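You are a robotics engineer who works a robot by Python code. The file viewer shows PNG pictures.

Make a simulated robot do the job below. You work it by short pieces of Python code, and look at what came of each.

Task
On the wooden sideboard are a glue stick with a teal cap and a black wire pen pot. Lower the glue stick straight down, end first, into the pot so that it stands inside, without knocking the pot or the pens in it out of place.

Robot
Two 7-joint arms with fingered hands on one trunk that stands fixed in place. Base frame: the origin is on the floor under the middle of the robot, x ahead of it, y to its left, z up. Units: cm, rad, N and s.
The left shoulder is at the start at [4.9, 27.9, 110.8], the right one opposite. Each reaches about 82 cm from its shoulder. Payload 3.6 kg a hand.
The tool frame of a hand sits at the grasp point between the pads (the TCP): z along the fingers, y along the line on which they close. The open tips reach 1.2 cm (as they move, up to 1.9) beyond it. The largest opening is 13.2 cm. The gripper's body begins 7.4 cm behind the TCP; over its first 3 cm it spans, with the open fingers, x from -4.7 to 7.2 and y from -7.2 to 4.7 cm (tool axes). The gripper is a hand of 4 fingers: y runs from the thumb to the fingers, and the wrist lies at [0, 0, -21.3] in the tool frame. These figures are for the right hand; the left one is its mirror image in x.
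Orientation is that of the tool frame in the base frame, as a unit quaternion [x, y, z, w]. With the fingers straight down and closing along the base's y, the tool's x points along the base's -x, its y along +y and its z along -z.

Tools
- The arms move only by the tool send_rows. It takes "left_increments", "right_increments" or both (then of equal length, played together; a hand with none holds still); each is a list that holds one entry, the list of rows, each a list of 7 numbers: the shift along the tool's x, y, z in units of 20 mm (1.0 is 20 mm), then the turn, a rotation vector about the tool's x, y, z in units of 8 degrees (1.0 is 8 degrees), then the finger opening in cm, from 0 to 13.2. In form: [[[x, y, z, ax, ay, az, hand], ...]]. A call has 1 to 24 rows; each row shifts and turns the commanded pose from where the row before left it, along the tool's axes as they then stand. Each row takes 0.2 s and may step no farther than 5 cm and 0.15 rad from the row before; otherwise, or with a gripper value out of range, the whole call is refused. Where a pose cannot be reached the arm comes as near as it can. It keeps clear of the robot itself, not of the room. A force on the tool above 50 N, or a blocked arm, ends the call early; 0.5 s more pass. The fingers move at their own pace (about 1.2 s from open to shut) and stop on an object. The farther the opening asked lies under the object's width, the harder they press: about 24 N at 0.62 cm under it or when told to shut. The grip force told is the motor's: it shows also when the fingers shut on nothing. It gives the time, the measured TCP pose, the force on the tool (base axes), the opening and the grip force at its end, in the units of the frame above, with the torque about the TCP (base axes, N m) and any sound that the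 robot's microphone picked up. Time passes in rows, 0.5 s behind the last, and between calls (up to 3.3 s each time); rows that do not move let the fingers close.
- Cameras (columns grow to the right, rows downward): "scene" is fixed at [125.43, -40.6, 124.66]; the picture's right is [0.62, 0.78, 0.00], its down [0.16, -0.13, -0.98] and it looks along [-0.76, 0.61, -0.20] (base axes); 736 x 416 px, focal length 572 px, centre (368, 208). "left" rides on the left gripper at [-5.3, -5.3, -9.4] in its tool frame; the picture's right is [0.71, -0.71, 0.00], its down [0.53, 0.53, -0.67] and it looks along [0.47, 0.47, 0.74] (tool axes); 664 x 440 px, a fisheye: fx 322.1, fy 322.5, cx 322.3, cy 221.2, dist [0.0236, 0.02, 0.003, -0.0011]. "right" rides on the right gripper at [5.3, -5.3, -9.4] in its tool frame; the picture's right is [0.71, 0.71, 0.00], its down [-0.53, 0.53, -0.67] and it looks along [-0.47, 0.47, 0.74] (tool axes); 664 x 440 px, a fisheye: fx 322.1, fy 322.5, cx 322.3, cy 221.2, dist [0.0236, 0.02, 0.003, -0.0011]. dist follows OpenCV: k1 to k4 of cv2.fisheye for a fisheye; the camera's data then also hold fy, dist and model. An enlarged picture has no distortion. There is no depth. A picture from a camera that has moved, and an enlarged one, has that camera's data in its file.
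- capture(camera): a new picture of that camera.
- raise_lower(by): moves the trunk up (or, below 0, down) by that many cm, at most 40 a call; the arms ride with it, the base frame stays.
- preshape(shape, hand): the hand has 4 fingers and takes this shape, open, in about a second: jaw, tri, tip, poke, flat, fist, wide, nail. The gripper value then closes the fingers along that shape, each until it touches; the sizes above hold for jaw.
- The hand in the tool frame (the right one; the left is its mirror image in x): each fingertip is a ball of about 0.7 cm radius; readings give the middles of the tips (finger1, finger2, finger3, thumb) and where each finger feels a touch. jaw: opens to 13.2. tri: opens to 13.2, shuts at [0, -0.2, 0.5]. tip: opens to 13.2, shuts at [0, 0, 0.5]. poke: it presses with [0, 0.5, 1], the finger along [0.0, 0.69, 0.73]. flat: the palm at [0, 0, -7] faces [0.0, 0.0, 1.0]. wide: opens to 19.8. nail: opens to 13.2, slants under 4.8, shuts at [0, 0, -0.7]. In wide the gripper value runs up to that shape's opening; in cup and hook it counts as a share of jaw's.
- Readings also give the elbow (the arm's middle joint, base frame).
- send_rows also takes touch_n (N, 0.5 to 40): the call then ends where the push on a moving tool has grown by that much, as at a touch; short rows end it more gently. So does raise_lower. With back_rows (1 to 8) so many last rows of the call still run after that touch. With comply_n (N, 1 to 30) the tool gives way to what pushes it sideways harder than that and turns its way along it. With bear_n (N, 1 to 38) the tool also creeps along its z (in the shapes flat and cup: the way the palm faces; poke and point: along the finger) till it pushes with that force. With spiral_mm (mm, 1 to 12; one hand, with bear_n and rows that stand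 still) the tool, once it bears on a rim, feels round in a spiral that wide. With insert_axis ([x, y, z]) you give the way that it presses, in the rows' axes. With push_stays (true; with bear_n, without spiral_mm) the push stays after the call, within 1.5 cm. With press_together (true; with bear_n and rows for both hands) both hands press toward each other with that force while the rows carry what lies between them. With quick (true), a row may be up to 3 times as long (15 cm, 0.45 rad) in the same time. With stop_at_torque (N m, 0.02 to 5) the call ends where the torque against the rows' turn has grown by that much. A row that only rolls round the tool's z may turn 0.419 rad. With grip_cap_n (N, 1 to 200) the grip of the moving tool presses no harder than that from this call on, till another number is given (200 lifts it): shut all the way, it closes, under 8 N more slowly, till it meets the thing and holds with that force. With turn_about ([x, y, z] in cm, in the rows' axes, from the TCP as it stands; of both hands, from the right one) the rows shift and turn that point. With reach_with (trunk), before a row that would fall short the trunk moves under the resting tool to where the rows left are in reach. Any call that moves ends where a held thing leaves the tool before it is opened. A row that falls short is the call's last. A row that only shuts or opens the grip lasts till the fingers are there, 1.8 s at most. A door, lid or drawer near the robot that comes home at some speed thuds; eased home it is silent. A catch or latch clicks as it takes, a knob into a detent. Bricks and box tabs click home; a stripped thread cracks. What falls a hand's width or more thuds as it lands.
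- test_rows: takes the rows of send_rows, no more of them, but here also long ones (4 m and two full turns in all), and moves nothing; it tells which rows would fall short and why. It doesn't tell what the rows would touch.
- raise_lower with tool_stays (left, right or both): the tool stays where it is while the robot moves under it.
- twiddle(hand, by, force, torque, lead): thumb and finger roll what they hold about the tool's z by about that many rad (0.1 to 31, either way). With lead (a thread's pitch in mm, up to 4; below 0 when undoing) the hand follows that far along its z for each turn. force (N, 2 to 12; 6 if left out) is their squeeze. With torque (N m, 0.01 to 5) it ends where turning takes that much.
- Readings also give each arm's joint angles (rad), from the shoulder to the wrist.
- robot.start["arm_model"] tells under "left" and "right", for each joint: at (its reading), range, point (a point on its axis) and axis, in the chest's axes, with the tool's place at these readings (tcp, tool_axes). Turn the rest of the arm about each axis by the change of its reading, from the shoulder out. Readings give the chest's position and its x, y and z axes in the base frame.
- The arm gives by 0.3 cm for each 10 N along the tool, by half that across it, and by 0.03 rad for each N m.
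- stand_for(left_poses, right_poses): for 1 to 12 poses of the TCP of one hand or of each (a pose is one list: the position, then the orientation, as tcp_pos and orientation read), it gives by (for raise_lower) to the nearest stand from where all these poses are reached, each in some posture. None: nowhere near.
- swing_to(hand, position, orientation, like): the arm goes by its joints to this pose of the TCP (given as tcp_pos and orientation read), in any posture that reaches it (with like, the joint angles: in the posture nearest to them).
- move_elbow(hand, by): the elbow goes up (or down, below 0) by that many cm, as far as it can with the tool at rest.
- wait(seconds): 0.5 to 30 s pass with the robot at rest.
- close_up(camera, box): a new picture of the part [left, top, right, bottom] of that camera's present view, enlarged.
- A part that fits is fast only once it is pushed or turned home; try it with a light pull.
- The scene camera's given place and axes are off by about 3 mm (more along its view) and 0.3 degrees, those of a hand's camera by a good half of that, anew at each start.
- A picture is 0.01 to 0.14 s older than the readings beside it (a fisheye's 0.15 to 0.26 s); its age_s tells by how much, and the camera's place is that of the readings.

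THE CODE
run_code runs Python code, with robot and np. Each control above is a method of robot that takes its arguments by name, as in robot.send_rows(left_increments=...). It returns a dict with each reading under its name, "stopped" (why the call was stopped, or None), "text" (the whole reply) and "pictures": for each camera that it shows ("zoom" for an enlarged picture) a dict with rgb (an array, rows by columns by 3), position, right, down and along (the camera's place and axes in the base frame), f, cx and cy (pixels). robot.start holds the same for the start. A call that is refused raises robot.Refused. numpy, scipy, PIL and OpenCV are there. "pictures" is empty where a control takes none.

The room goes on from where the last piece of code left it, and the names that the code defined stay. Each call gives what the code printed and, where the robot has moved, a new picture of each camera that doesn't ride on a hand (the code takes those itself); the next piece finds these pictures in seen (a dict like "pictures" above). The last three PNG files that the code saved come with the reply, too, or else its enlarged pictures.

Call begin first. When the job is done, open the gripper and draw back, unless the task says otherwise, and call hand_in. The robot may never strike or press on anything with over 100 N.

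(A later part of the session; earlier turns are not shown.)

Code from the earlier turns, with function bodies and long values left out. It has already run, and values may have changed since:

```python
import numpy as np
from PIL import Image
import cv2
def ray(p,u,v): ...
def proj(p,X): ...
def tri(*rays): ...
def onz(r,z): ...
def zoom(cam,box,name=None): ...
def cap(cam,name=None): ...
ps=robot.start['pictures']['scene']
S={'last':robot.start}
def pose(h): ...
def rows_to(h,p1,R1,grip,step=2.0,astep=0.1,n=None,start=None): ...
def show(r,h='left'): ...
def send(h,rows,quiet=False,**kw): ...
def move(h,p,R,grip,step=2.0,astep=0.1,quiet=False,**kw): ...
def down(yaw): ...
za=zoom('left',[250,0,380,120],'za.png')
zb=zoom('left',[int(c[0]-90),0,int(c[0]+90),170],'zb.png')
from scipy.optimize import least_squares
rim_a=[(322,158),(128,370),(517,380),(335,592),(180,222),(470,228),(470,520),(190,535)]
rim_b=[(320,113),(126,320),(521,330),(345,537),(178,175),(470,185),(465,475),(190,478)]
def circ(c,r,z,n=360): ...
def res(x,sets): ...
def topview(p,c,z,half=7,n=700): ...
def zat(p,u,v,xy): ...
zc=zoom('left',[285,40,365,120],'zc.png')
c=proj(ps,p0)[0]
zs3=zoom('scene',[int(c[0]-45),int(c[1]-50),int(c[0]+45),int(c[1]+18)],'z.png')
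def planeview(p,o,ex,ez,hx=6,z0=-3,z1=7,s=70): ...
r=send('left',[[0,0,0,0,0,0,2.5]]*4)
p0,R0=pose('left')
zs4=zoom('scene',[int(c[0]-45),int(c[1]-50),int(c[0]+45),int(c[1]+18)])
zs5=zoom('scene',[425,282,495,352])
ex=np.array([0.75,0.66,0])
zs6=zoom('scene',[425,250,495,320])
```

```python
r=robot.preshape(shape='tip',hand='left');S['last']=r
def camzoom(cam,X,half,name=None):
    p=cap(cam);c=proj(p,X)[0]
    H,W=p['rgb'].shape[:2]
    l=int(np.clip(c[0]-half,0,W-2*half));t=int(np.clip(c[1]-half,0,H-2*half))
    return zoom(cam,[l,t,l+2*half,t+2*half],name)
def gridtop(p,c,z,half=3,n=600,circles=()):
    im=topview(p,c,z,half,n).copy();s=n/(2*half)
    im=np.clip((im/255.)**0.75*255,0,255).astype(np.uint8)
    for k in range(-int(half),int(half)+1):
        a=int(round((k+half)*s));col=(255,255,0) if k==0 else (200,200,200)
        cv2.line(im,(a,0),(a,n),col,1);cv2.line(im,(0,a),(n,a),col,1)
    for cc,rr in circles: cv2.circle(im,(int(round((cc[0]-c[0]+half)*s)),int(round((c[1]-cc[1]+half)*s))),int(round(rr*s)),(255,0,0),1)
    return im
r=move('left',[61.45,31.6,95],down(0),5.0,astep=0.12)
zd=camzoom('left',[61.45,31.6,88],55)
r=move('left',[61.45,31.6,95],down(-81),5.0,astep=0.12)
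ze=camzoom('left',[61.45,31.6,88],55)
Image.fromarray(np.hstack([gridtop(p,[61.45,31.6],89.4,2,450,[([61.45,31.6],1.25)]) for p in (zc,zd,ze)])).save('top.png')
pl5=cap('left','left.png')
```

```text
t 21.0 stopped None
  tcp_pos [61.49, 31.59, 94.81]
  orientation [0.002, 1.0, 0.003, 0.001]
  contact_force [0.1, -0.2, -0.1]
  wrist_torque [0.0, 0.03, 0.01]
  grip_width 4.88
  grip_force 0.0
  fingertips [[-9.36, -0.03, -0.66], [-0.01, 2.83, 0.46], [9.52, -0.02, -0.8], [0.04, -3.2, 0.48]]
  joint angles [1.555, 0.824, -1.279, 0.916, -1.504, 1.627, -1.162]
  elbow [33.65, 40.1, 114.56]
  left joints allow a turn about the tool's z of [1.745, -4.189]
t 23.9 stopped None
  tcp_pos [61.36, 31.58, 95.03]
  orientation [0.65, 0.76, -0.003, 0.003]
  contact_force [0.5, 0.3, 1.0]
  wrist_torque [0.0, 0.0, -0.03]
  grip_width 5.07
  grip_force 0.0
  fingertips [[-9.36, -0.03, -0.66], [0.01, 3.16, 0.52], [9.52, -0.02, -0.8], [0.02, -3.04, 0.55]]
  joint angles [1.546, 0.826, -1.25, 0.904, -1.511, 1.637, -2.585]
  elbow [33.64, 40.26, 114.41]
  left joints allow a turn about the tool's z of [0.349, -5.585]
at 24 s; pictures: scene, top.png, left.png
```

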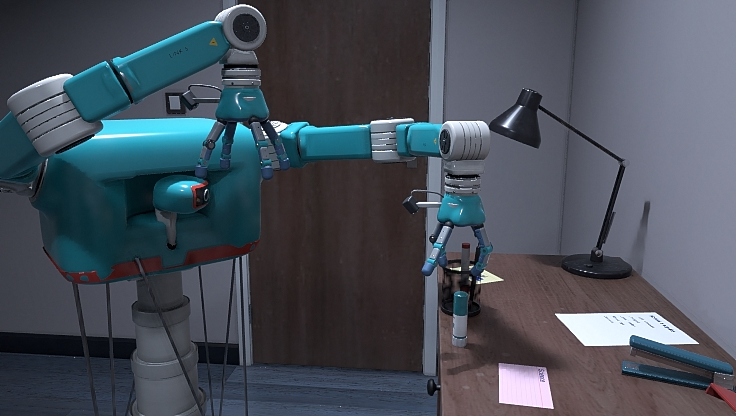

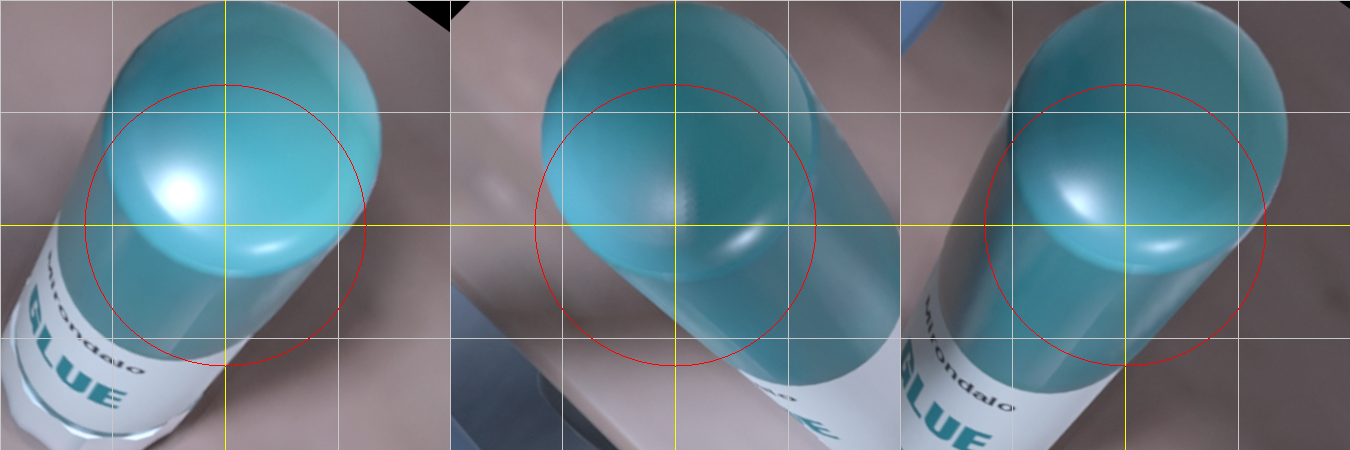

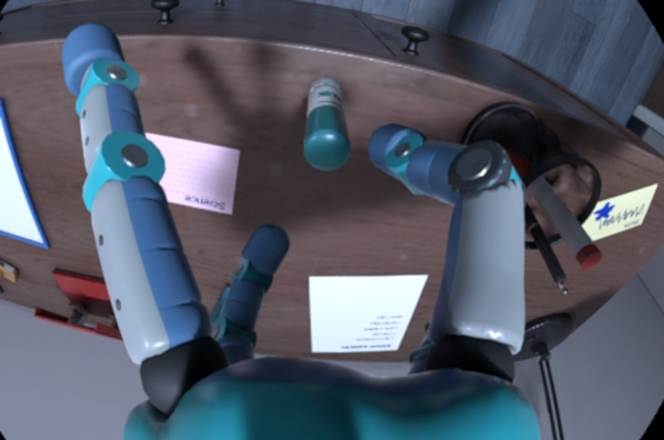

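```python
sc=np.array([61.58,32.35])
r=move('left',[*sc,92],down(-81),4.6,step=0.7)
r=send('left',[[0,0,0,0,0,0,4.6]]*2)
p0,R0=pose('left')
zf=camzoom('left',[*sc,90],90,'zf.png')
Image.fromarray(np.hstack([gridtop(zf,sc,89.45,4,600,[(sc,1.25)]),gridtop(zf,p0[:2],p0[2]-0.52,4,600,[((p0+R0.apply(t))[:2],0.7) for t in np.array(r['left_fingertips'])[[1,3]]])])).save('top.png')
zs7=zoom('scene',[425,255,495,325])
Image.fromarray(planeview(zs7,[*sc,89],ex,np.array([0,0,1.]),hx=5,z0=-3,z1=6)).save('pv.png')
```

```text
t 25.3 stopped None
  tcp_pos [61.49, 32.18, 92.16]
  orientation [0.649, 0.761, 0.001, -0.002]
  contact_force [-0.4, 0.4, 0.0]
  wrist_torque [0.01, 0.0, 0.03]
  grip_width 4.49
  grip_force 0.0
  fingertips [[-9.23, 0.03, -0.55], [0.03, 2.8, 0.54], [9.24, -0.04, -0.52], [0.01, -2.87, 0.5]]
  joint angles [1.503, 0.813, -1.264, 0.894, -1.531, 1.593, -2.599]
  elbow [33.9, 40.42, 112.99]
  left joints allow a turn about the tool's z of [0.349, -5.585]
t 25.9 stopped None
  tcp_pos [61.52, 32.23, 92.14]
  orientation [0.649, 0.761, 0.001, -0.001]
  contact_force [0.5, 0.3, 0.2]
  wrist_torque [0.02, -0.02, 0.02]
  grip_width 4.49
  grip_force 0.0
  fingertips [[-9.23, 0.03, -0.55], [0.03, 2.8, 0.54], [8.98, 0.01, -0.31], [0.01, -2.87, 0.5]]
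  joint angles [1.501, 0.813, -1.264, 0.892, -1.531, 1.592, -2.601]
  elbow [33.9, 40.42, 112.99]
  left_mean force [-0.2, 0.09, -0.36]
  right_mean force [-0.22, -0.03, -0.02]
  left joints allow a turn about the tool's z of [0.349, -5.585]
at 26 s; pictures: scene, zf.png, top.png, pv.png
```

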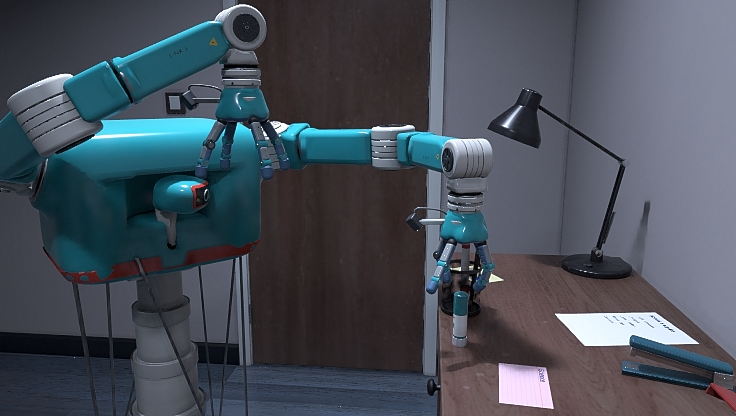

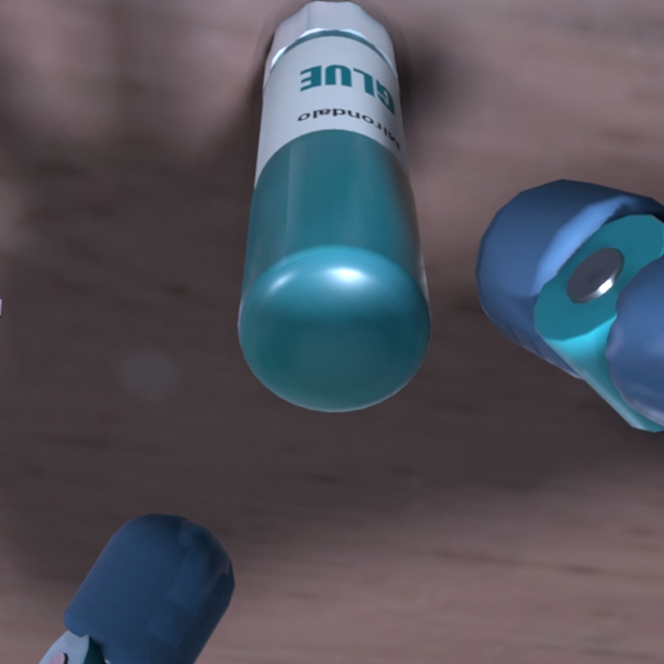

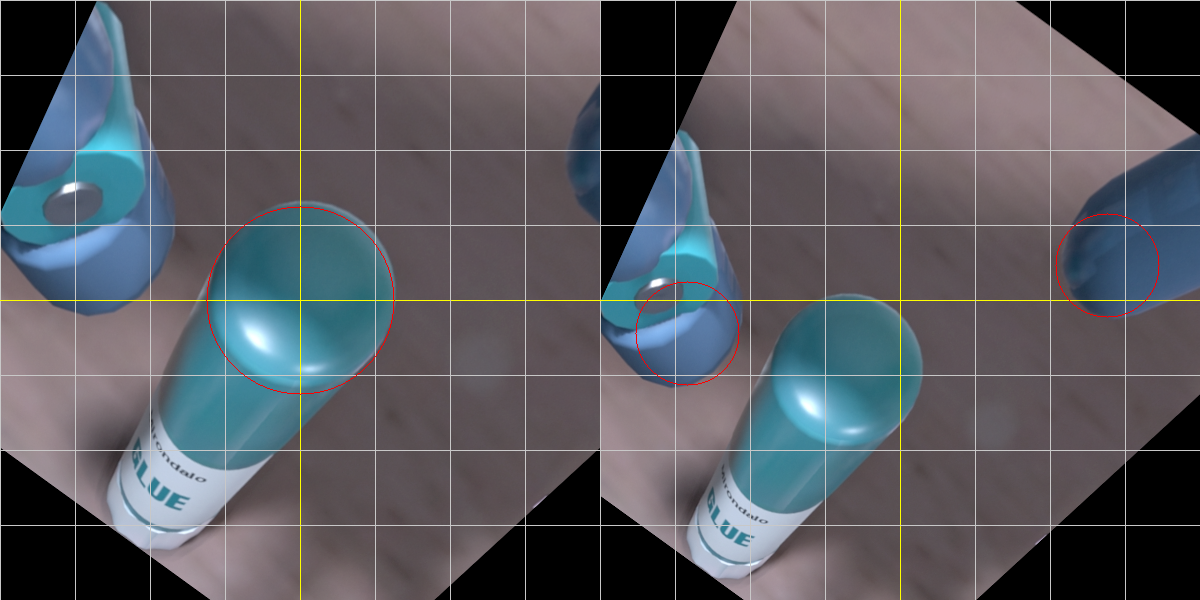

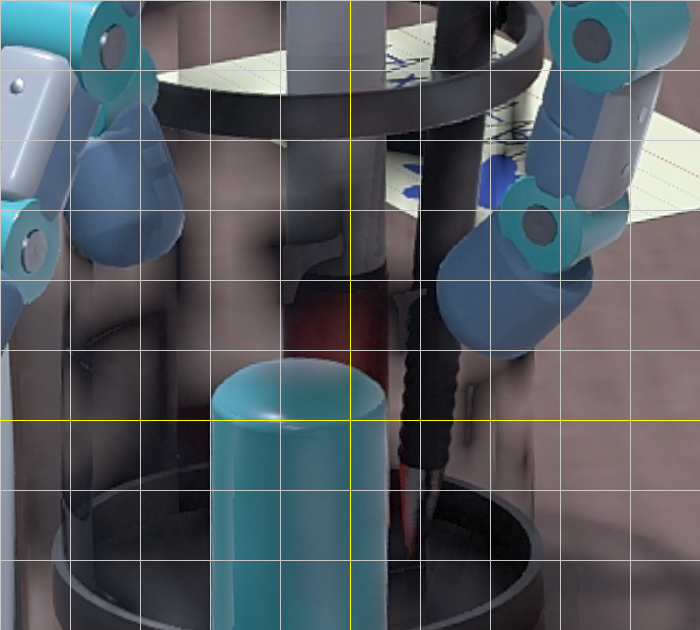

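```python
r=move('left',[61.58,32.37,89.6],down(-81),4.6,step=0.5)
r=send('left',[[0,0,0,0,0,0,3.4]]*3)
p0,R0=pose('left')
zf=camzoom('left',[*sc,89.3],90,'zf.png')
Image.fromarray(np.hstack([gridtop(zf,sc,89.45,4,600,[(sc,1.25)]),gridtop(zf,p0[:2],p0[2]-0.52,4,600,[((p0+R0.apply(t))[:2],0.7) for t in np.array(r['left_fingertips'])[[1,3]]])])).save('top.png')
zs7=zoom('scene',[425,265,495,335])
Image.fromarray(planeview(zs7,[*sc,89],ex,np.array([0,0,1.]),hx=5,z0=-3,z1=4)).save('pv.png')
```

```text
t 27.4 stopped None
  tcp_pos [61.73, 32.45, 89.54]
  orientation [0.65, 0.76, 0.001, -0.002]
  contact_force [-1.3, 0.6, -0.5]
  wrist_torque [0.0, -0.01, 0.0]
  grip_width 4.49
  grip_force 0.2
  fingertips [[-9.23, 0.03, -0.55], [0.03, 2.8, 0.54], [9.35, -0.02, -0.63], [0.01, -2.87, 0.5]]
  joint angles [1.464, 0.796, -1.272, 0.88, -1.543, 1.55, -2.609]
  elbow [33.65, 40.2, 111.47]
  left joints allow a turn about the tool's z of [0.349, -5.585]
t 28.7 stopped None
  tcp_pos [61.73, 32.48, 89.57]
  orientation [0.649, 0.761, 0.001, -0.001]
  contact_force [-0.6, 0.1, -0.7]
  wrist_torque [-0.03, 0.03, 0.0]
  grip_width 3.43
  grip_force 0.1
  fingertips [[-9.48, 0.03, -0.83], [0.01, 2.45, 0.45], [9.36, -0.04, -0.67], [-0.06, -2.43, 0.52]]
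  joint angles [1.464, 0.798, -1.272, 0.88, -1.543, 1.55, -2.609]
  elbow [33.91, 40.24, 111.36]
  left_mean force [0.33, -0.08, -0.23]
  right_mean force [0.0, -0.02, -0.12]
  left joints allow a turn about the tool's z of [0.349, -5.585]
at 29 s; pictures: scene, zf.png, top.png, pv.png
```

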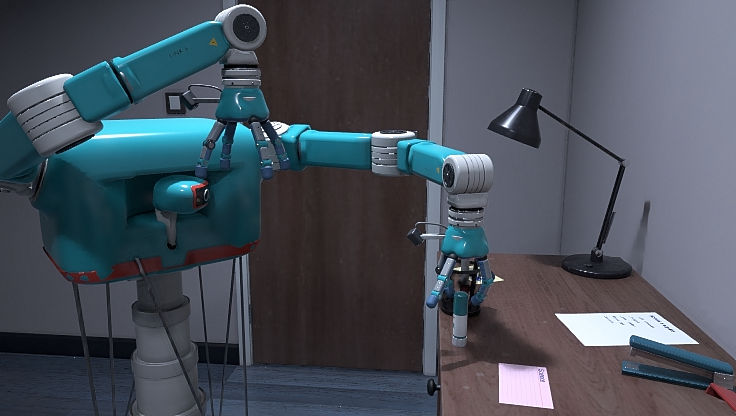

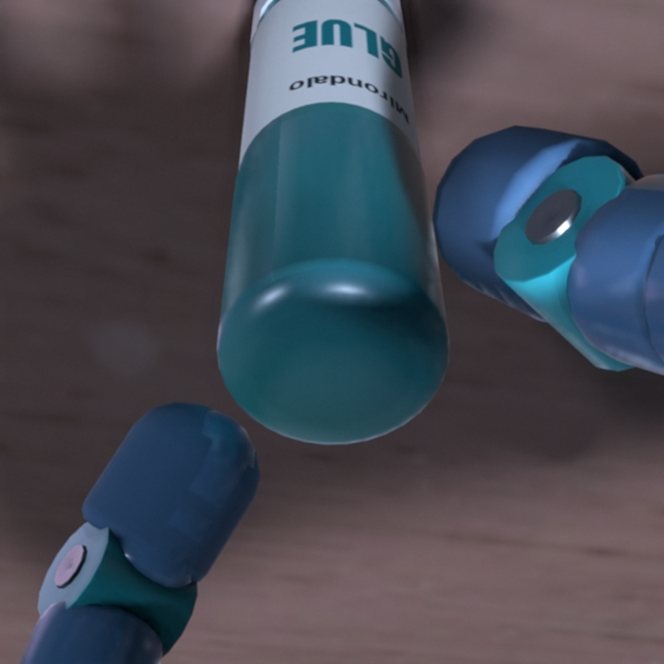

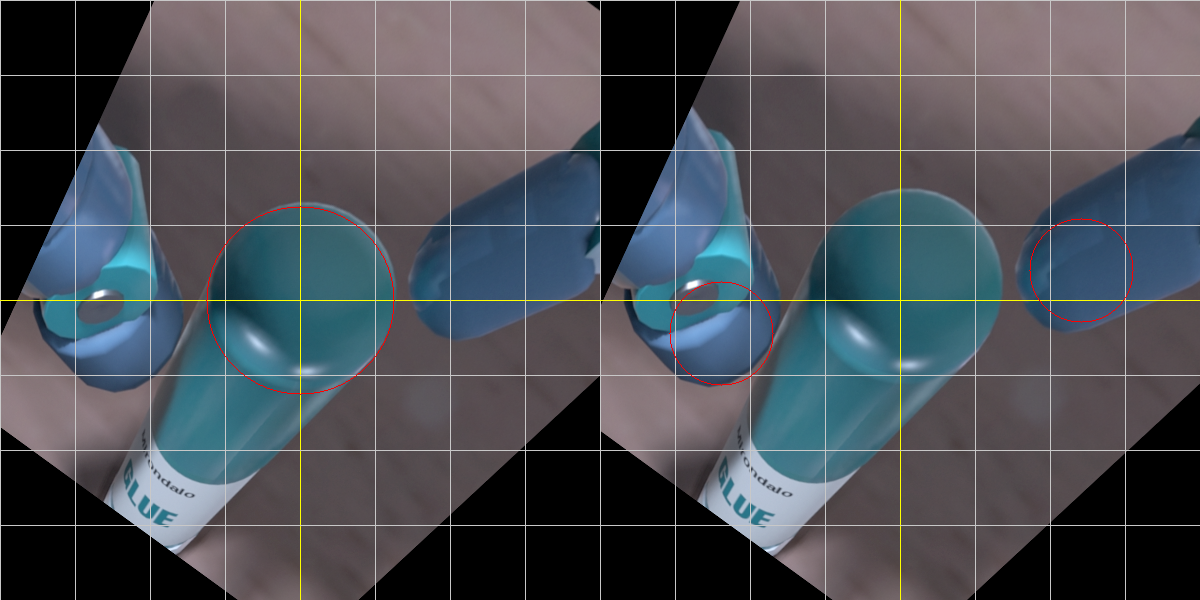

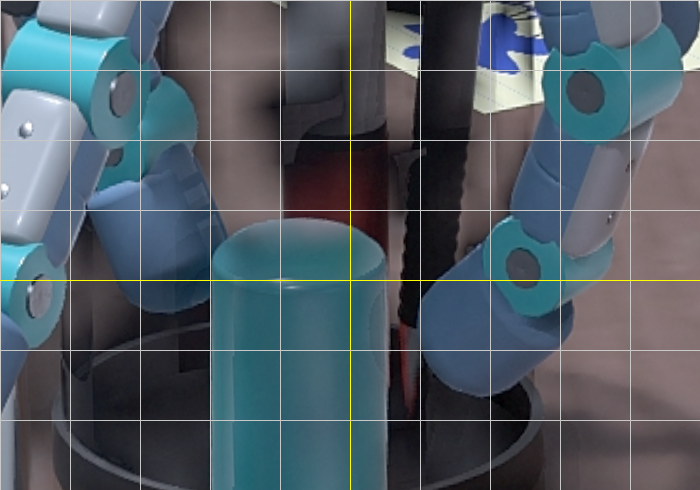

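```python
def rel(h,d,grip,n=1,extra=2,quiet=False,**kw):
    p0,R0=pose(h)
    dd=R0.inv().apply(np.array(d,float))/2/n
    return send(h,[[*map(float,dd),0,0,0,grip]]*n+[[0,0,0,0,0,0,grip]]*extra,quiet,**kw)
r=rel('left',[-0.11,-0.14,0],3.4)
r=send('left',[[0,0,0,0,0,0,0]]*5,grip_cap_n=5)
print(r['text'])
p0,R0=pose('left')
zf=camzoom('left',[*sc,88],110,'zf.png')
zs7=zoom('scene',[420,275,500,355])
Image.fromarray(planeview(zs7,[*sc,89],ex,np.array([0,0,1.]),hx=5,z0=-10,z1=3,s=60)).save('pv.png')
```

```text
t 29.6 stopped None
  tcp_pos [61.59, 32.42, 89.68]
  orientation [0.649, 0.761, 0.001, -0.001]
  contact_force [-0.4, 0.4, -0.3]
  wrist_torque [0.03, -0.01, 0.02]
  grip_width 3.47
  grip_force 0.0
  fingertips [[-9.58, 0.02, -0.88], [0.01, 2.45, 0.45], [9.39, 0.01, -0.78], [-0.06, -2.43, 0.52]]
  joint angles [1.463, 0.803, -1.271, 0.901, -1.541, 1.55, -2.595]
  elbow [33.72, 40.26, 111.84]
  left_mean force [-0.01, 0.06, 0.05]
  right_mean force [0.06, 0.05, 0.16]
  left joints allow a turn about the tool's z of [0.349, -5.585]
t 31.5 stopped None
  tcp_pos [61.59, 32.42, 89.68]
  orientation [0.649, 0.761, 0.001, -0.001]
  contact_force [0.2, 0.5, 0.2]
  wrist_torque [0.01, 0.03, -0.01]
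  grip_width 1.99
  grip_force 4.8
  fingertips [[-8.26, 0.01, 0.12], [0.0, 1.72, 0.48], [8.2, 0.06, 0.16], [-0.03, -1.59, 0.47]]
  joint angles [1.463, 0.803, -1.271, 0.899, -1.541, 1.55, -2.595]
  elbow [33.72, 40.26, 111.84]
  left_mean force [-0.05, -0.08, 0.28]
  left_touch [None, [0.05, 1.3, 0.47], None, [-0.01, -1.24, 0.49]]
  right_mean force [0.26, 0.23, 0.17]
  left joints allow a turn about the tool's z of [0.349, -5.585]
t: 31.5
left_tcp_pos: [61.59, 32.42, 89.68]
left_orientation: [0.649, 0.761, 0.001, -0.001]
left_contact_force: [0.2, 0.5, 0.2]
left_mean force: [-0.05, -0.08, 0.28]
left_wrist_torque: [0.01, 0.03, -0.01]
left_grip_width: 1.99
left_grip_force: 4.8
left_shape: tip
left_fingertips: [[-8.26, 0.01, 0.12], [0.0, 1.72, 0.48], [8.2, 0.06, 0.16], [-0.03, -1.59, 0.47]]
left_touch: [-, [0.05, 1.3, 0.47], -, [-0.01, -1.24, 0.49]]
left_joint angles: [1.463, 0.803, -1.271, 0.899, -1.541, 1.55, -2.595]
left_elbow: [33.72, 40.26, 111.84]
right_tcp_pos: [41.97, 1.43, 112.48]
right_orientation: [0.0, 1.0, 0.001, -0.001]
right_contact_force: [-0.9, 0.6, 0.3]
right_mean force: [0.26, 0.23, 0.17]
right_wrist_torque: [-0.01, 0.0, -0.01]
right_grip_width: 13.22
right_grip_force: 0.0
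right_shape: jaw
right_fingertips: [[7.19, -0.03, 0.52], [0.01, 7.24, 0.47], [-7.15, -0.01, 0.54], [0.01, -7.31, 0.5]]
right_joint angles: [1.874, 0.353, -0.883, 1.288, 1.728, -2.011, -0.159]
right_elbow: [35.01, -23.51, 121.56]
left joints allow a turn about the tool's z of: [0.349, -5.585]
trunk travel left (down, up): [-37.5, 30.1]
chest position: [1.16, -0.01, 109.8]
chest axes: [[0.9987, 0.0, -0.0502], [0.0, 1.0, 0.0], [0.0502, 0.0, 0.9987]]
at 32 s; pictures: scene, zf.png, pv.png
```

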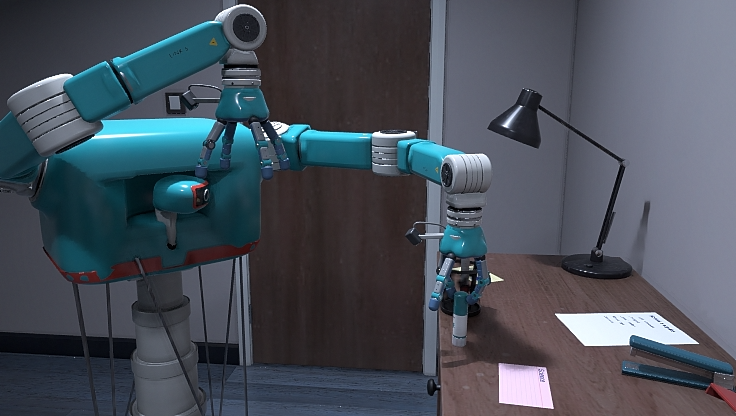

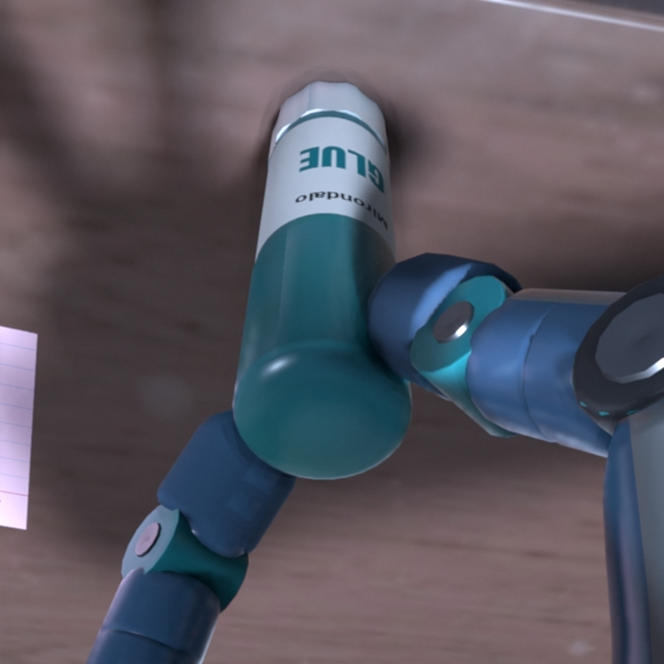

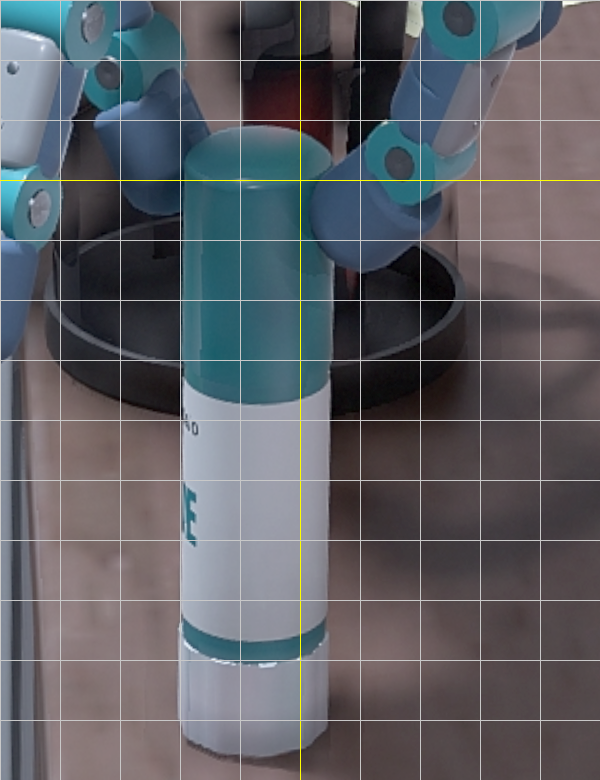

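```python
r=rel('left',[0,0,1.0],0,n=4,extra=2)
zg1=camzoom('left',[*sc,89],110)
r=robot.wait(seconds=3);S['last']=r;show(r)
zg2=camzoom('left',[*sc,89],110)
Image.fromarray(np.hstack([zf['rgb'],zg1['rgb'],zg2['rgb']])).save('zf.png')
zs8=zoom('scene',[420,275,500,355])
Image.fromarray(planeview(zs8,[*sc,89],ex,np.array([0,0,1.]),hx=5,z0=-10,z1=3,s=60)).save('pv.png')
```

```text
t 32.9 stopped None
  tcp_pos [61.67, 32.24, 90.53]
  orientation [0.649, 0.761, 0.001, -0.001]
  contact_force [0.0, -0.5, -0.4]
  wrist_torque [-0.03, 0.01, 0.04]
  grip_width 1.99
  grip_force 5.1
  fingertips [[-7.74, -0.02, 0.22], [0.0, 1.72, 0.48], [7.91, -0.01, 0.31], [-0.03, -1.59, 0.47]]
  joint angles [1.477, 0.806, -1.269, 0.895, -1.538, 1.566, -2.599]
  elbow [33.96, 40.54, 112.21]
  left_mean force [0.05, 0.01, -0.55]
  left_touch [None, [-0.03, 1.31, 0.48], None, [-0.05, -1.19, 0.48]]
  right_mean force [0.4, -0.18, -0.42]
  left joints allow a turn about the tool's z of [0.349, -5.585]
t 35.9 stopped None
  tcp_pos [61.66, 32.25, 90.5]
  orientation [0.649, 0.761, 0.001, -0.001]
  contact_force [-0.7, 0.1, -0.3]
  wrist_torque [0.02, 0.01, 0.01]
  grip_width 1.88
  grip_force 4.8
  fingertips [[-7.74, -0.02, 0.22], [0.0, 1.72, 0.48], [7.91, -0.01, 0.31], [-0.02, -1.69, 0.63]]
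  joint angles [1.477, 0.806, -1.269, 0.895, -1.538, 1.566, -2.599]
  elbow [33.96, 40.54, 112.21]
  left_mean force [-0.16, -0.11, -0.34]
  left_touch [None, [-0.03, 1.22, 0.52], None, [0.12, -1.18, 0.58]]
  right_mean force [0.1, 0.14, 0.14]
at 36 s; pictures: scene, zf.png, pv.png
```

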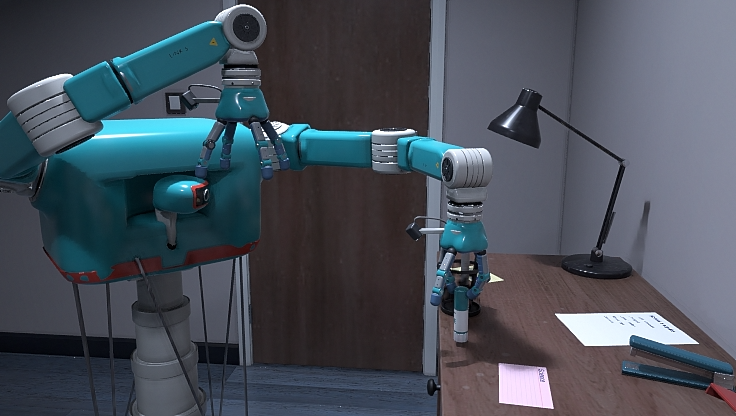

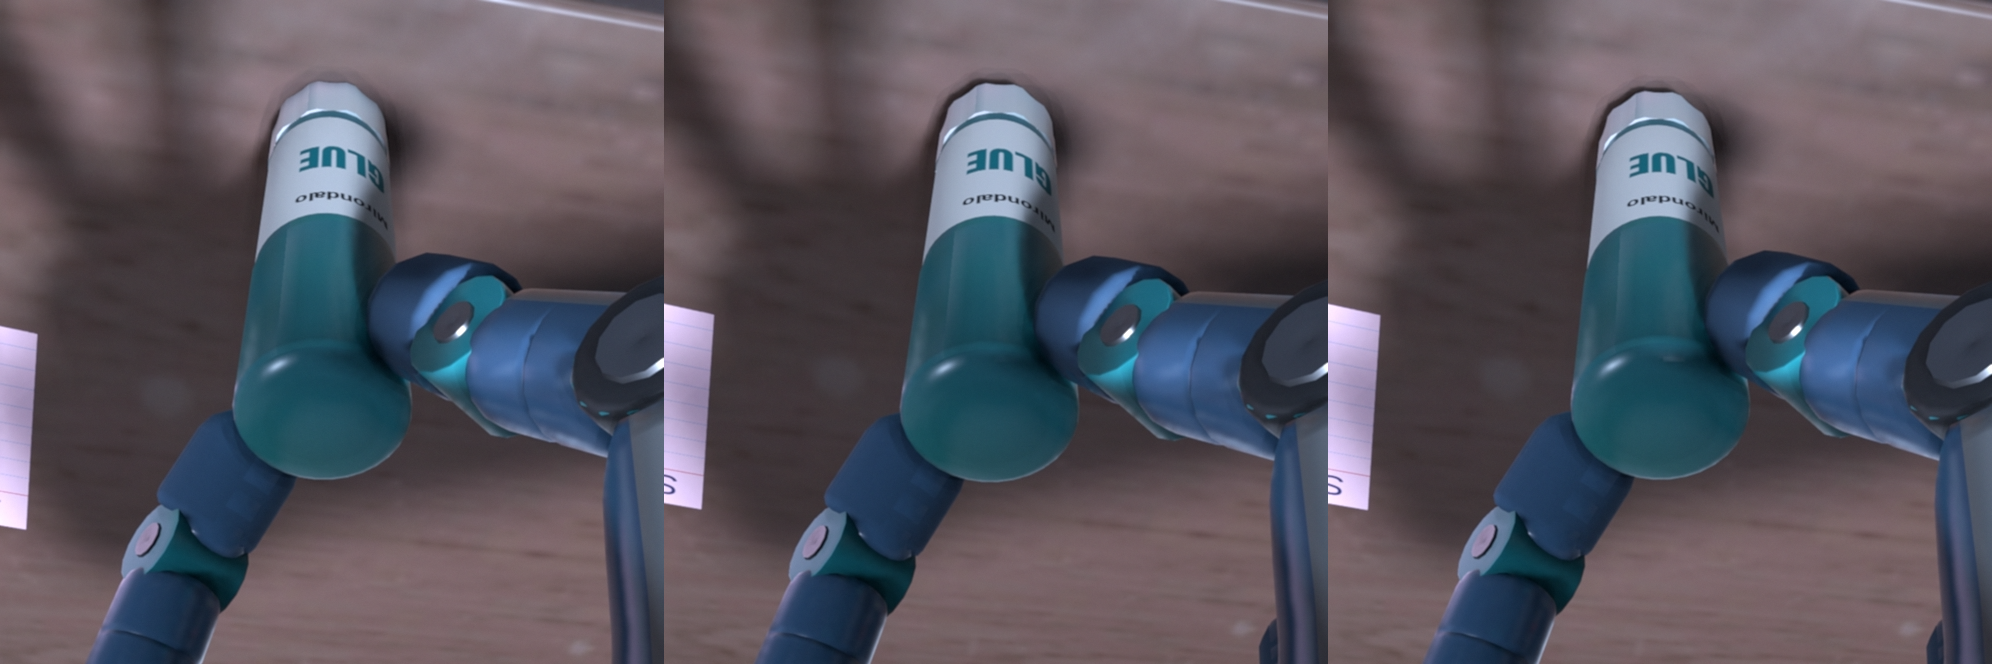

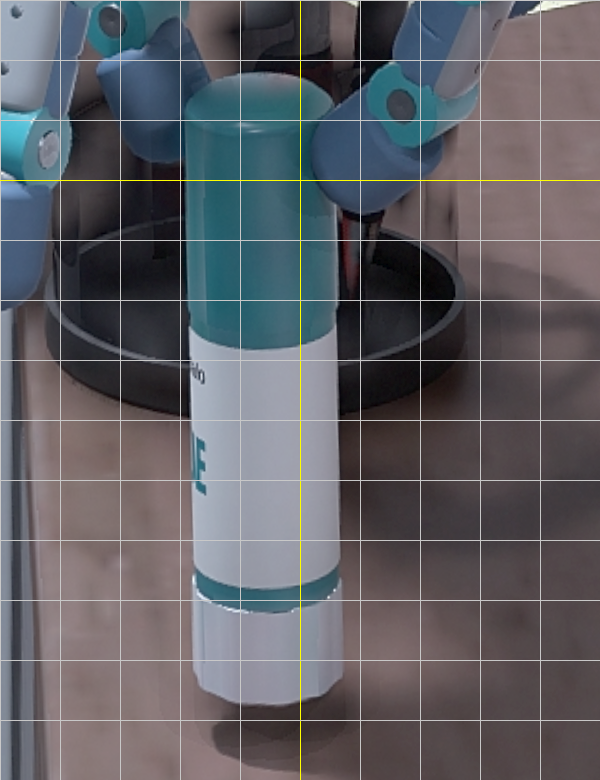

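```python
ims=[zg2['rgb']]
for i in range(2):
    r=robot.wait(seconds=5);S['last']=r;print(r['left_grip_width'],r['left_grip_force'],r['left_fingertips'],r.get('left_touch'))
    zg=camzoom('left',[*sc,89],110);ims.append(zg['rgb'])
Image.fromarray(np.hstack(ims)).save('zf.png')
zs8=zoom('scene',[420,275,500,355])
Image.fromarray(planeview(zs8,[*sc,89],ex,np.array([0,0,1.]),hx=5,z0=-10,z1=3,s=60)).save('pv.png')
```

```text
1.88 5.1 [[-7.74, -0.02, 0.22], [0.0, 1.72, 0.48], [7.91, -0.01, 0.31], [-0.02, -1.69, 0.63]] [None, [-0.05, 1.17, 0.54], None, [0.03, -1.26, 0.58]]
2.01 4.9 [[-7.74, -0.02, 0.22], [0.04, 1.82, 0.45], [7.91, -0.01, 0.31], [0.0, -1.57, 0.42]] [None, [0.01, 1.37, 0.5], None, [0.09, -1.12, 0.5]]
at 46 s; pictures: scene, zf.png, pv.png
```

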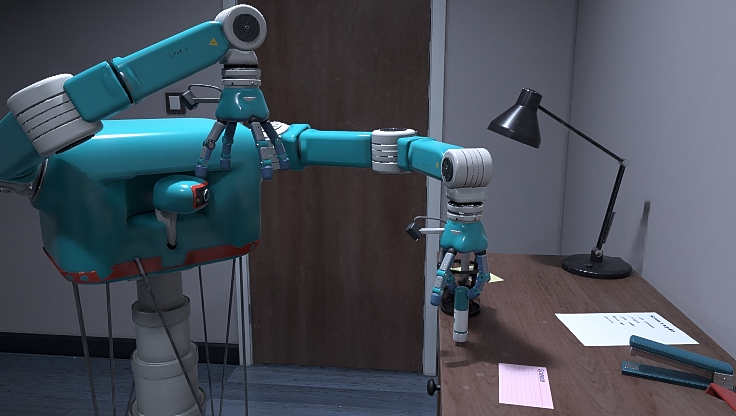

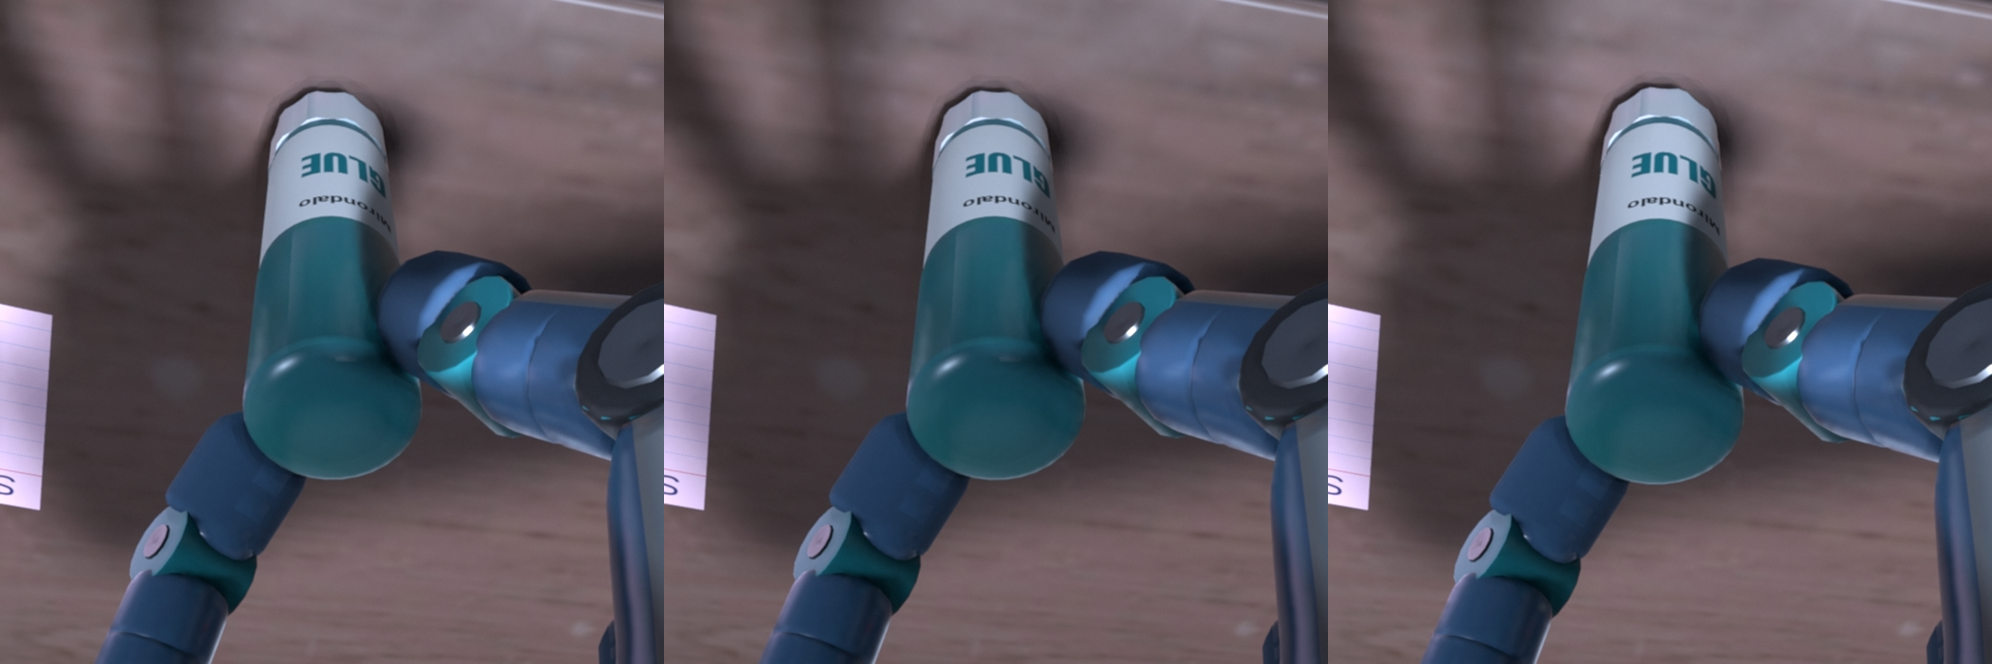

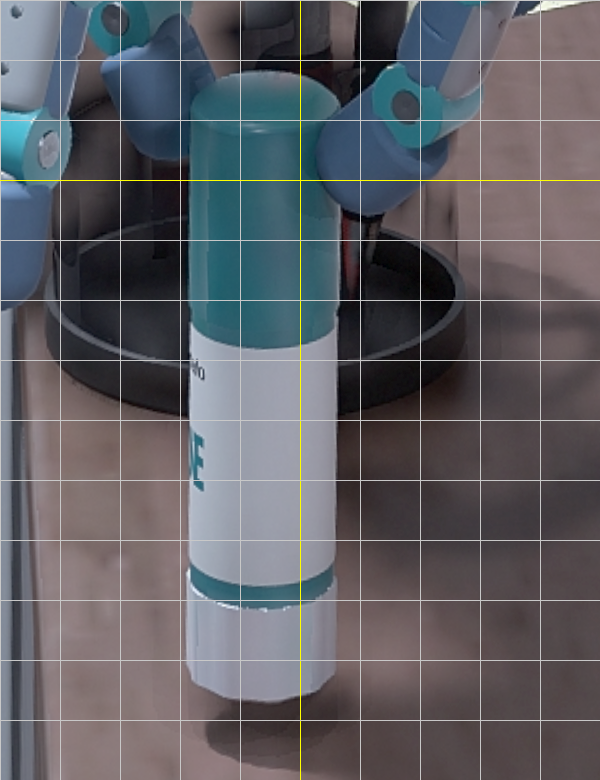

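```python
r=move('left',[61.6,32.3,105.5],down(-81),0,step=1.0,quiet=True)
if not r['stopped']:
    rows=rows_to('left',[50.6,43.0,105.5],down(-81),0,step=0.9)
    print(robot.test_rows(left_increments=[rows])['text'])
    r=send('left',rows+[[0,0,0,0,0,0,0]]*2)
zh=camzoom('left',[50.4,44.4,88],65,'zh.png')
pl6=cap('left','left.png')
zs9=zoom('scene',[415,200,515,325],'z.png')
```

```text
every row is in reach
left fingertips at the last pose, as now bent (base frame): [[52.0, 35.2, 105.4], [52.5, 43.2, 105.0], [49.5, 50.7, 105.2], [49.2, 42.7, 104.9]]
t 53.5 stopped None
  tcp_pos [50.77, 43.02, 105.51]
  orientation [0.649, 0.761, 0.001, -0.001]
  contact_force [0.0, 0.0, -0.5]
  wrist_torque [-0.01, 0.02, 0.0]
  grip_width 2.04
  grip_force 5.6
  fingertips [[-7.74, -0.02, 0.22], [-0.01, 1.71, 0.53], [7.91, -0.01, 0.31], [-0.02, -1.64, 0.48]]
  joint angles [1.573, 1.321, -1.155, 1.356, -1.389, 1.826, -2.571]
  elbow [23.91, 51.49, 119.42]
  left_mean force [0.4, 0.58, -0.65]
  left_touch [None, [-0.05, 1.36, 0.51], None, [-0.02, -1.0, 0.47]]
  right_mean force [0.45, -0.13, -0.03]
  left joints allow a turn about the tool's z of [0.349, -5.585]
at 54 s; pictures: scene, zh.png, left.png, z.png
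```

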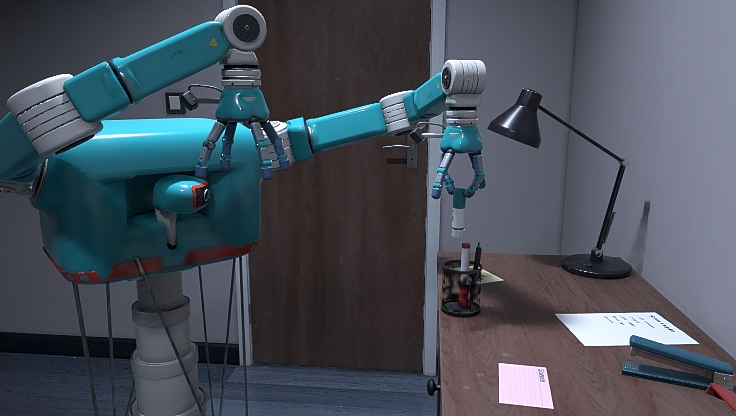

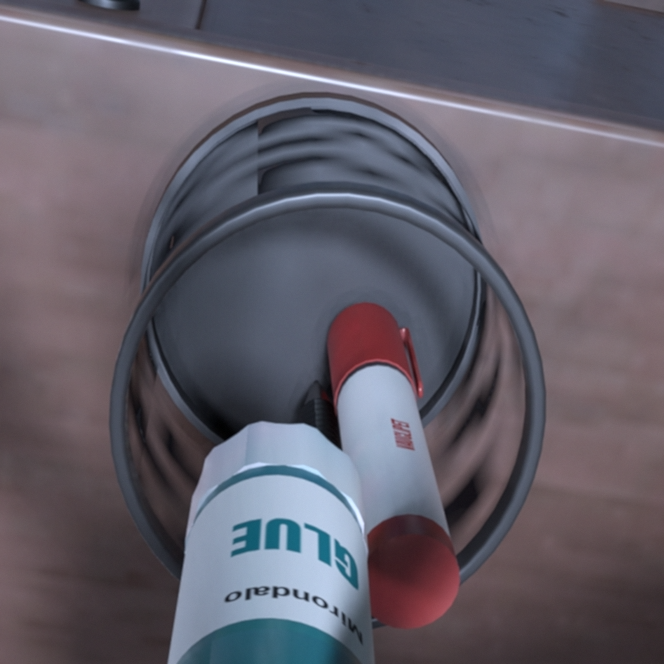

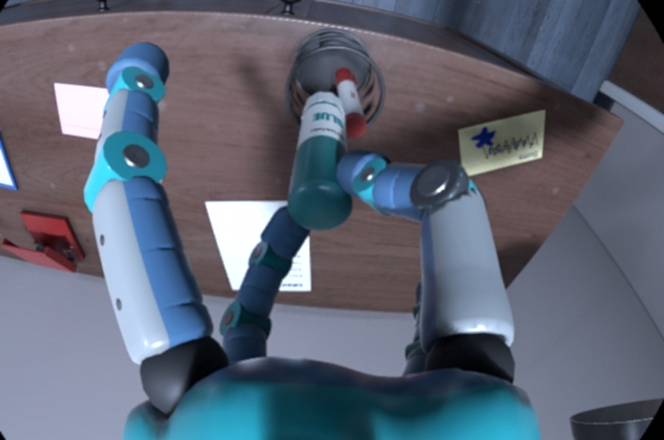

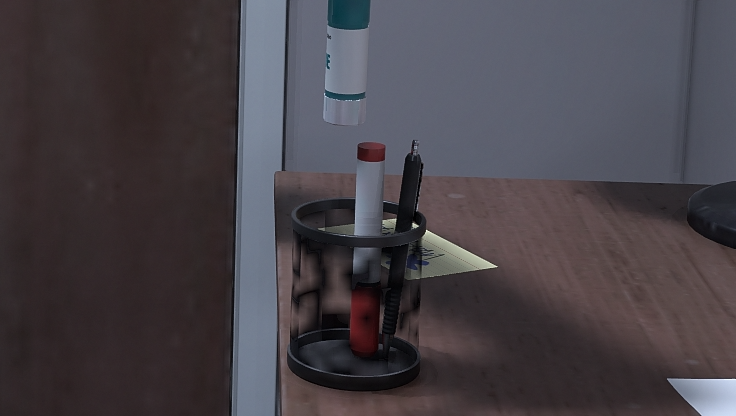

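```python
rim_h=[(330,196),(120,420),(535,410),(215,232),(450,232),(150,530),(500,525)]
for sets in ([(za,rim_a),(zb,rim_b),(zh,rim_h)],[(zb,rim_b),(zh,rim_h)]):
    s=least_squares(res,[50.5,44.1,4,89.5],args=(sets,),diff_step=1e-4);print(s.x,np.abs(s.fun).max())
print('marker top',tri(ray(za,281,543),ray(zb,279,512),ray(zh,410,580)))
p0,R0=pose('left')
pc=np.array([50.35,44.65])
Image.fromarray(np.vstack([np.hstack([gridtop(p,pc,89.45,5,500,[(pc,3.78),(pc,4.1)]) for p in (za,zb,zh)]),
 np.hstack([gridtop(zb,pc,80.3,5,500,[(pc,3.78)]),gridtop(zh,pc,80.3,5,500,[(pc,3.78)]),gridtop(zh,p0[:2],p0[2]-9.65,5,500,[(p0[:2],1.25)])])])).save('top.png')
Image.fromarray(planeview(zs9,[*pc,89],ex,np.array([0,0,1.]),hx=6,z0=-11,z1=11,s=45)).save('pv.png')
```

```text
[50.579 44.346  3.715 90.877] 0.19653355893189126
[50.581 44.336  3.668 90.836] 0.1793961931166106
marker top (array([50.124, 45.764, 94.919]), [np.float64(0.07733312076501558), np.float64(0.18852070356099795), np.float64(0.12525031065588674)])
at 54 s; pictures: top.png, pv.png
```

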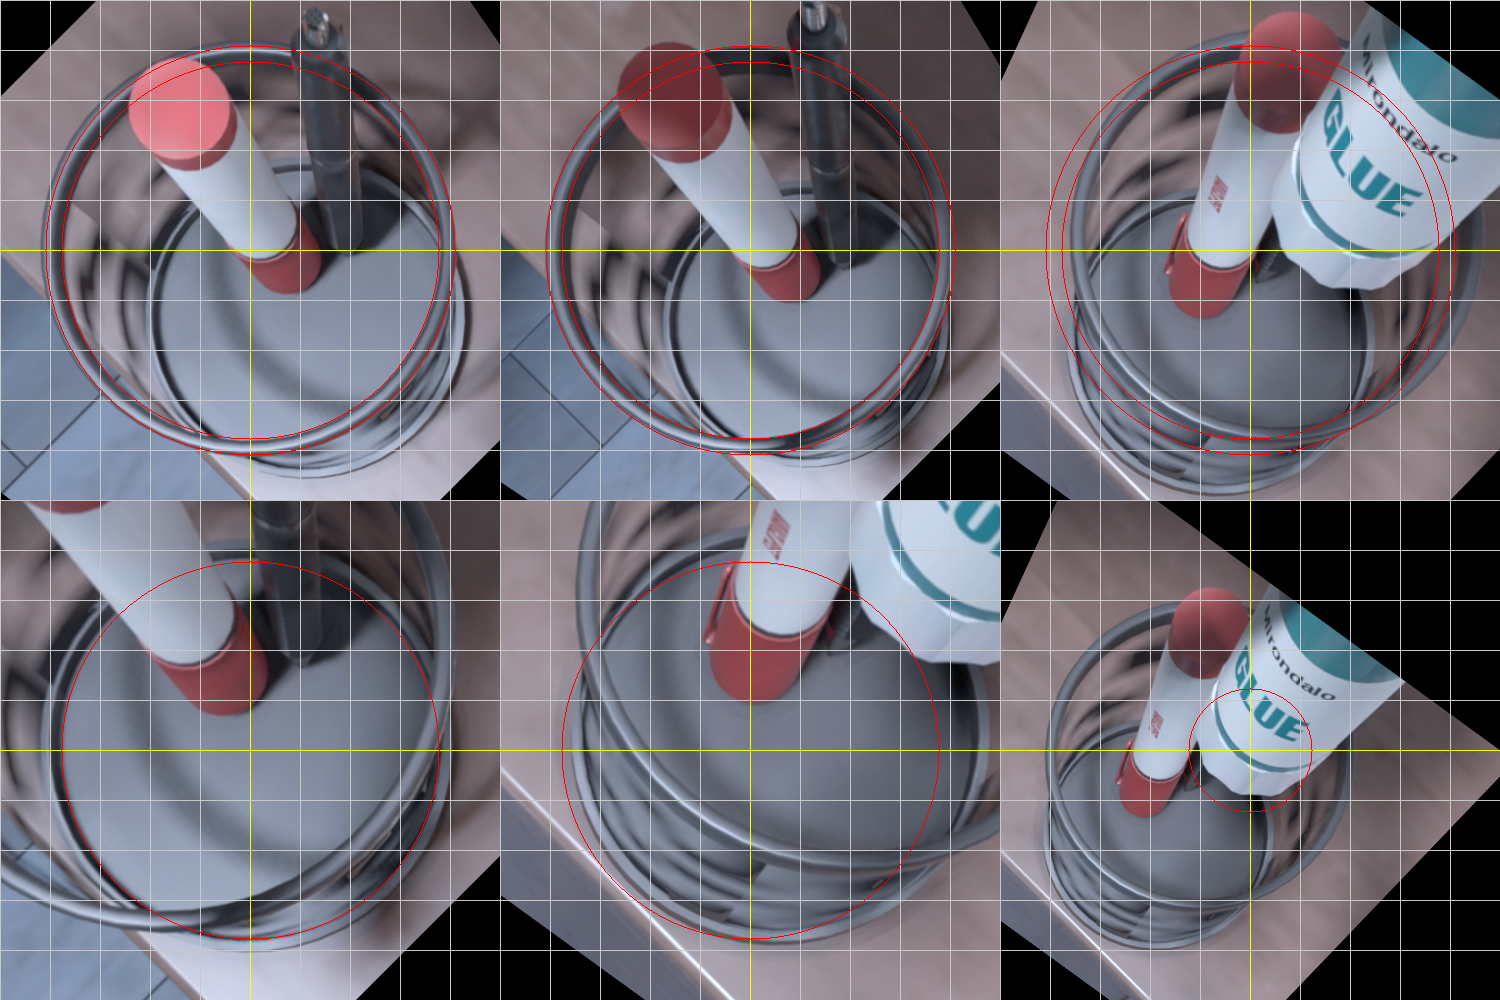

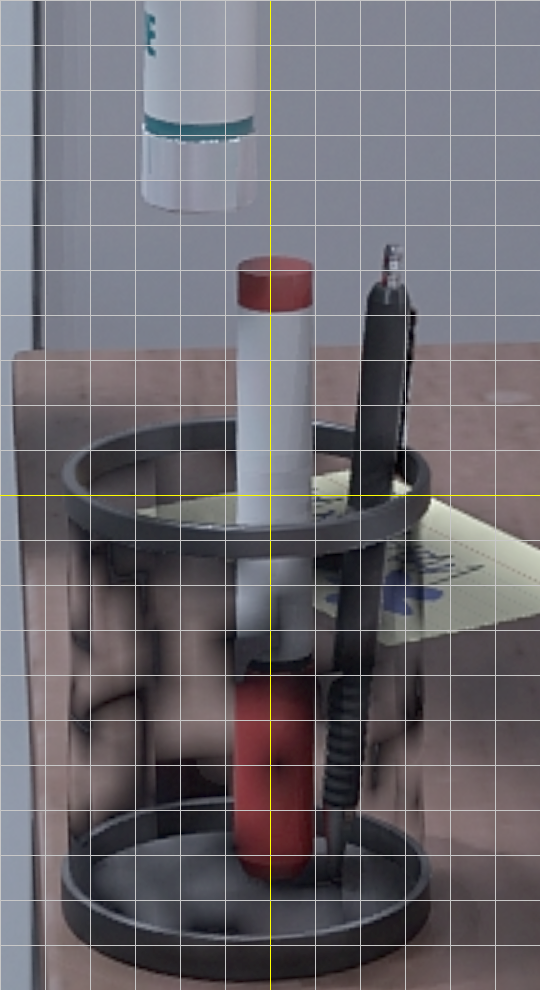

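```python
zi=camzoom('left',p0-[0,0,3],110)
zh2=camzoom('left',[50.4,44.4,88],65)
pf=np.array([61.59,32.42,89.68])
Image.fromarray(np.vstack([np.hstack([gridtop(zf,pf[:2],80.03,3,500,[(pf[:2],1.25)]),gridtop(zi,p0[:2],p0[2]-9.65,3,500,[(p0[:2],1.25)]),gridtop(zh2,pc,89.45,5,500,[(pc,3.78),(pc,4.1)])]),
np.hstack([gridtop(zf,pf[:2],89.45,3,500,[(pf[:2],1.25)]),gridtop(zi,p0[:2],p0[2]-0.23,3,500,[(p0[:2],1.25)]),gridtop(zc,sc,80.03,3,500,[(sc,1.25)])])])).save('top.png')
for p in (zf,zh,zi,zh2):print({a:b for a,b in p.items() if a!='rgb'})
```

```text
{'position': array([57.18, 26.03, 98.88]), 'right': array([-0.81 ,  0.586,  0.004]), 'down': array([0.438, 0.601, 0.669]), 'along': array([ 0.389,  0.544, -0.743]), 'f': 874.3, 'cx': 326.4, 'cy': 452.7, 'age_s': 0.203}
{'position': array([ 46.43,  36.85, 115.02]), 'right': array([-0.81 ,  0.587,  0.003]), 'down': array([0.437, 0.6  , 0.67 ]), 'along': array([ 0.392,  0.543, -0.743]), 'f': 1316.4, 'cx': 270.1, 'cy': 976.1, 'age_s': 0.185}
{'position': array([ 46.43,  36.85, 115.02]), 'right': array([-0.81 ,  0.587,  0.003]), 'down': array([0.437, 0.6  , 0.67 ]), 'along': array([ 0.392,  0.543, -0.743]), 'f': 852.7, 'cx': 326.3, 'cy': 525.7, 'age_s': 0.185}
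{'position': array([ 46.43,  36.85, 115.02]), 'right': array([-0.81 ,  0.587,  0.003]), 'down': array([0.437, 0.6  , 0.67 ]), 'along': array([ 0.392,  0.543, -0.743]), 'f': 1316.4, 'cx': 270.1, 'cy': 976.1, 'age_s': 0.185}
at 54 s; pictures: top.png
```

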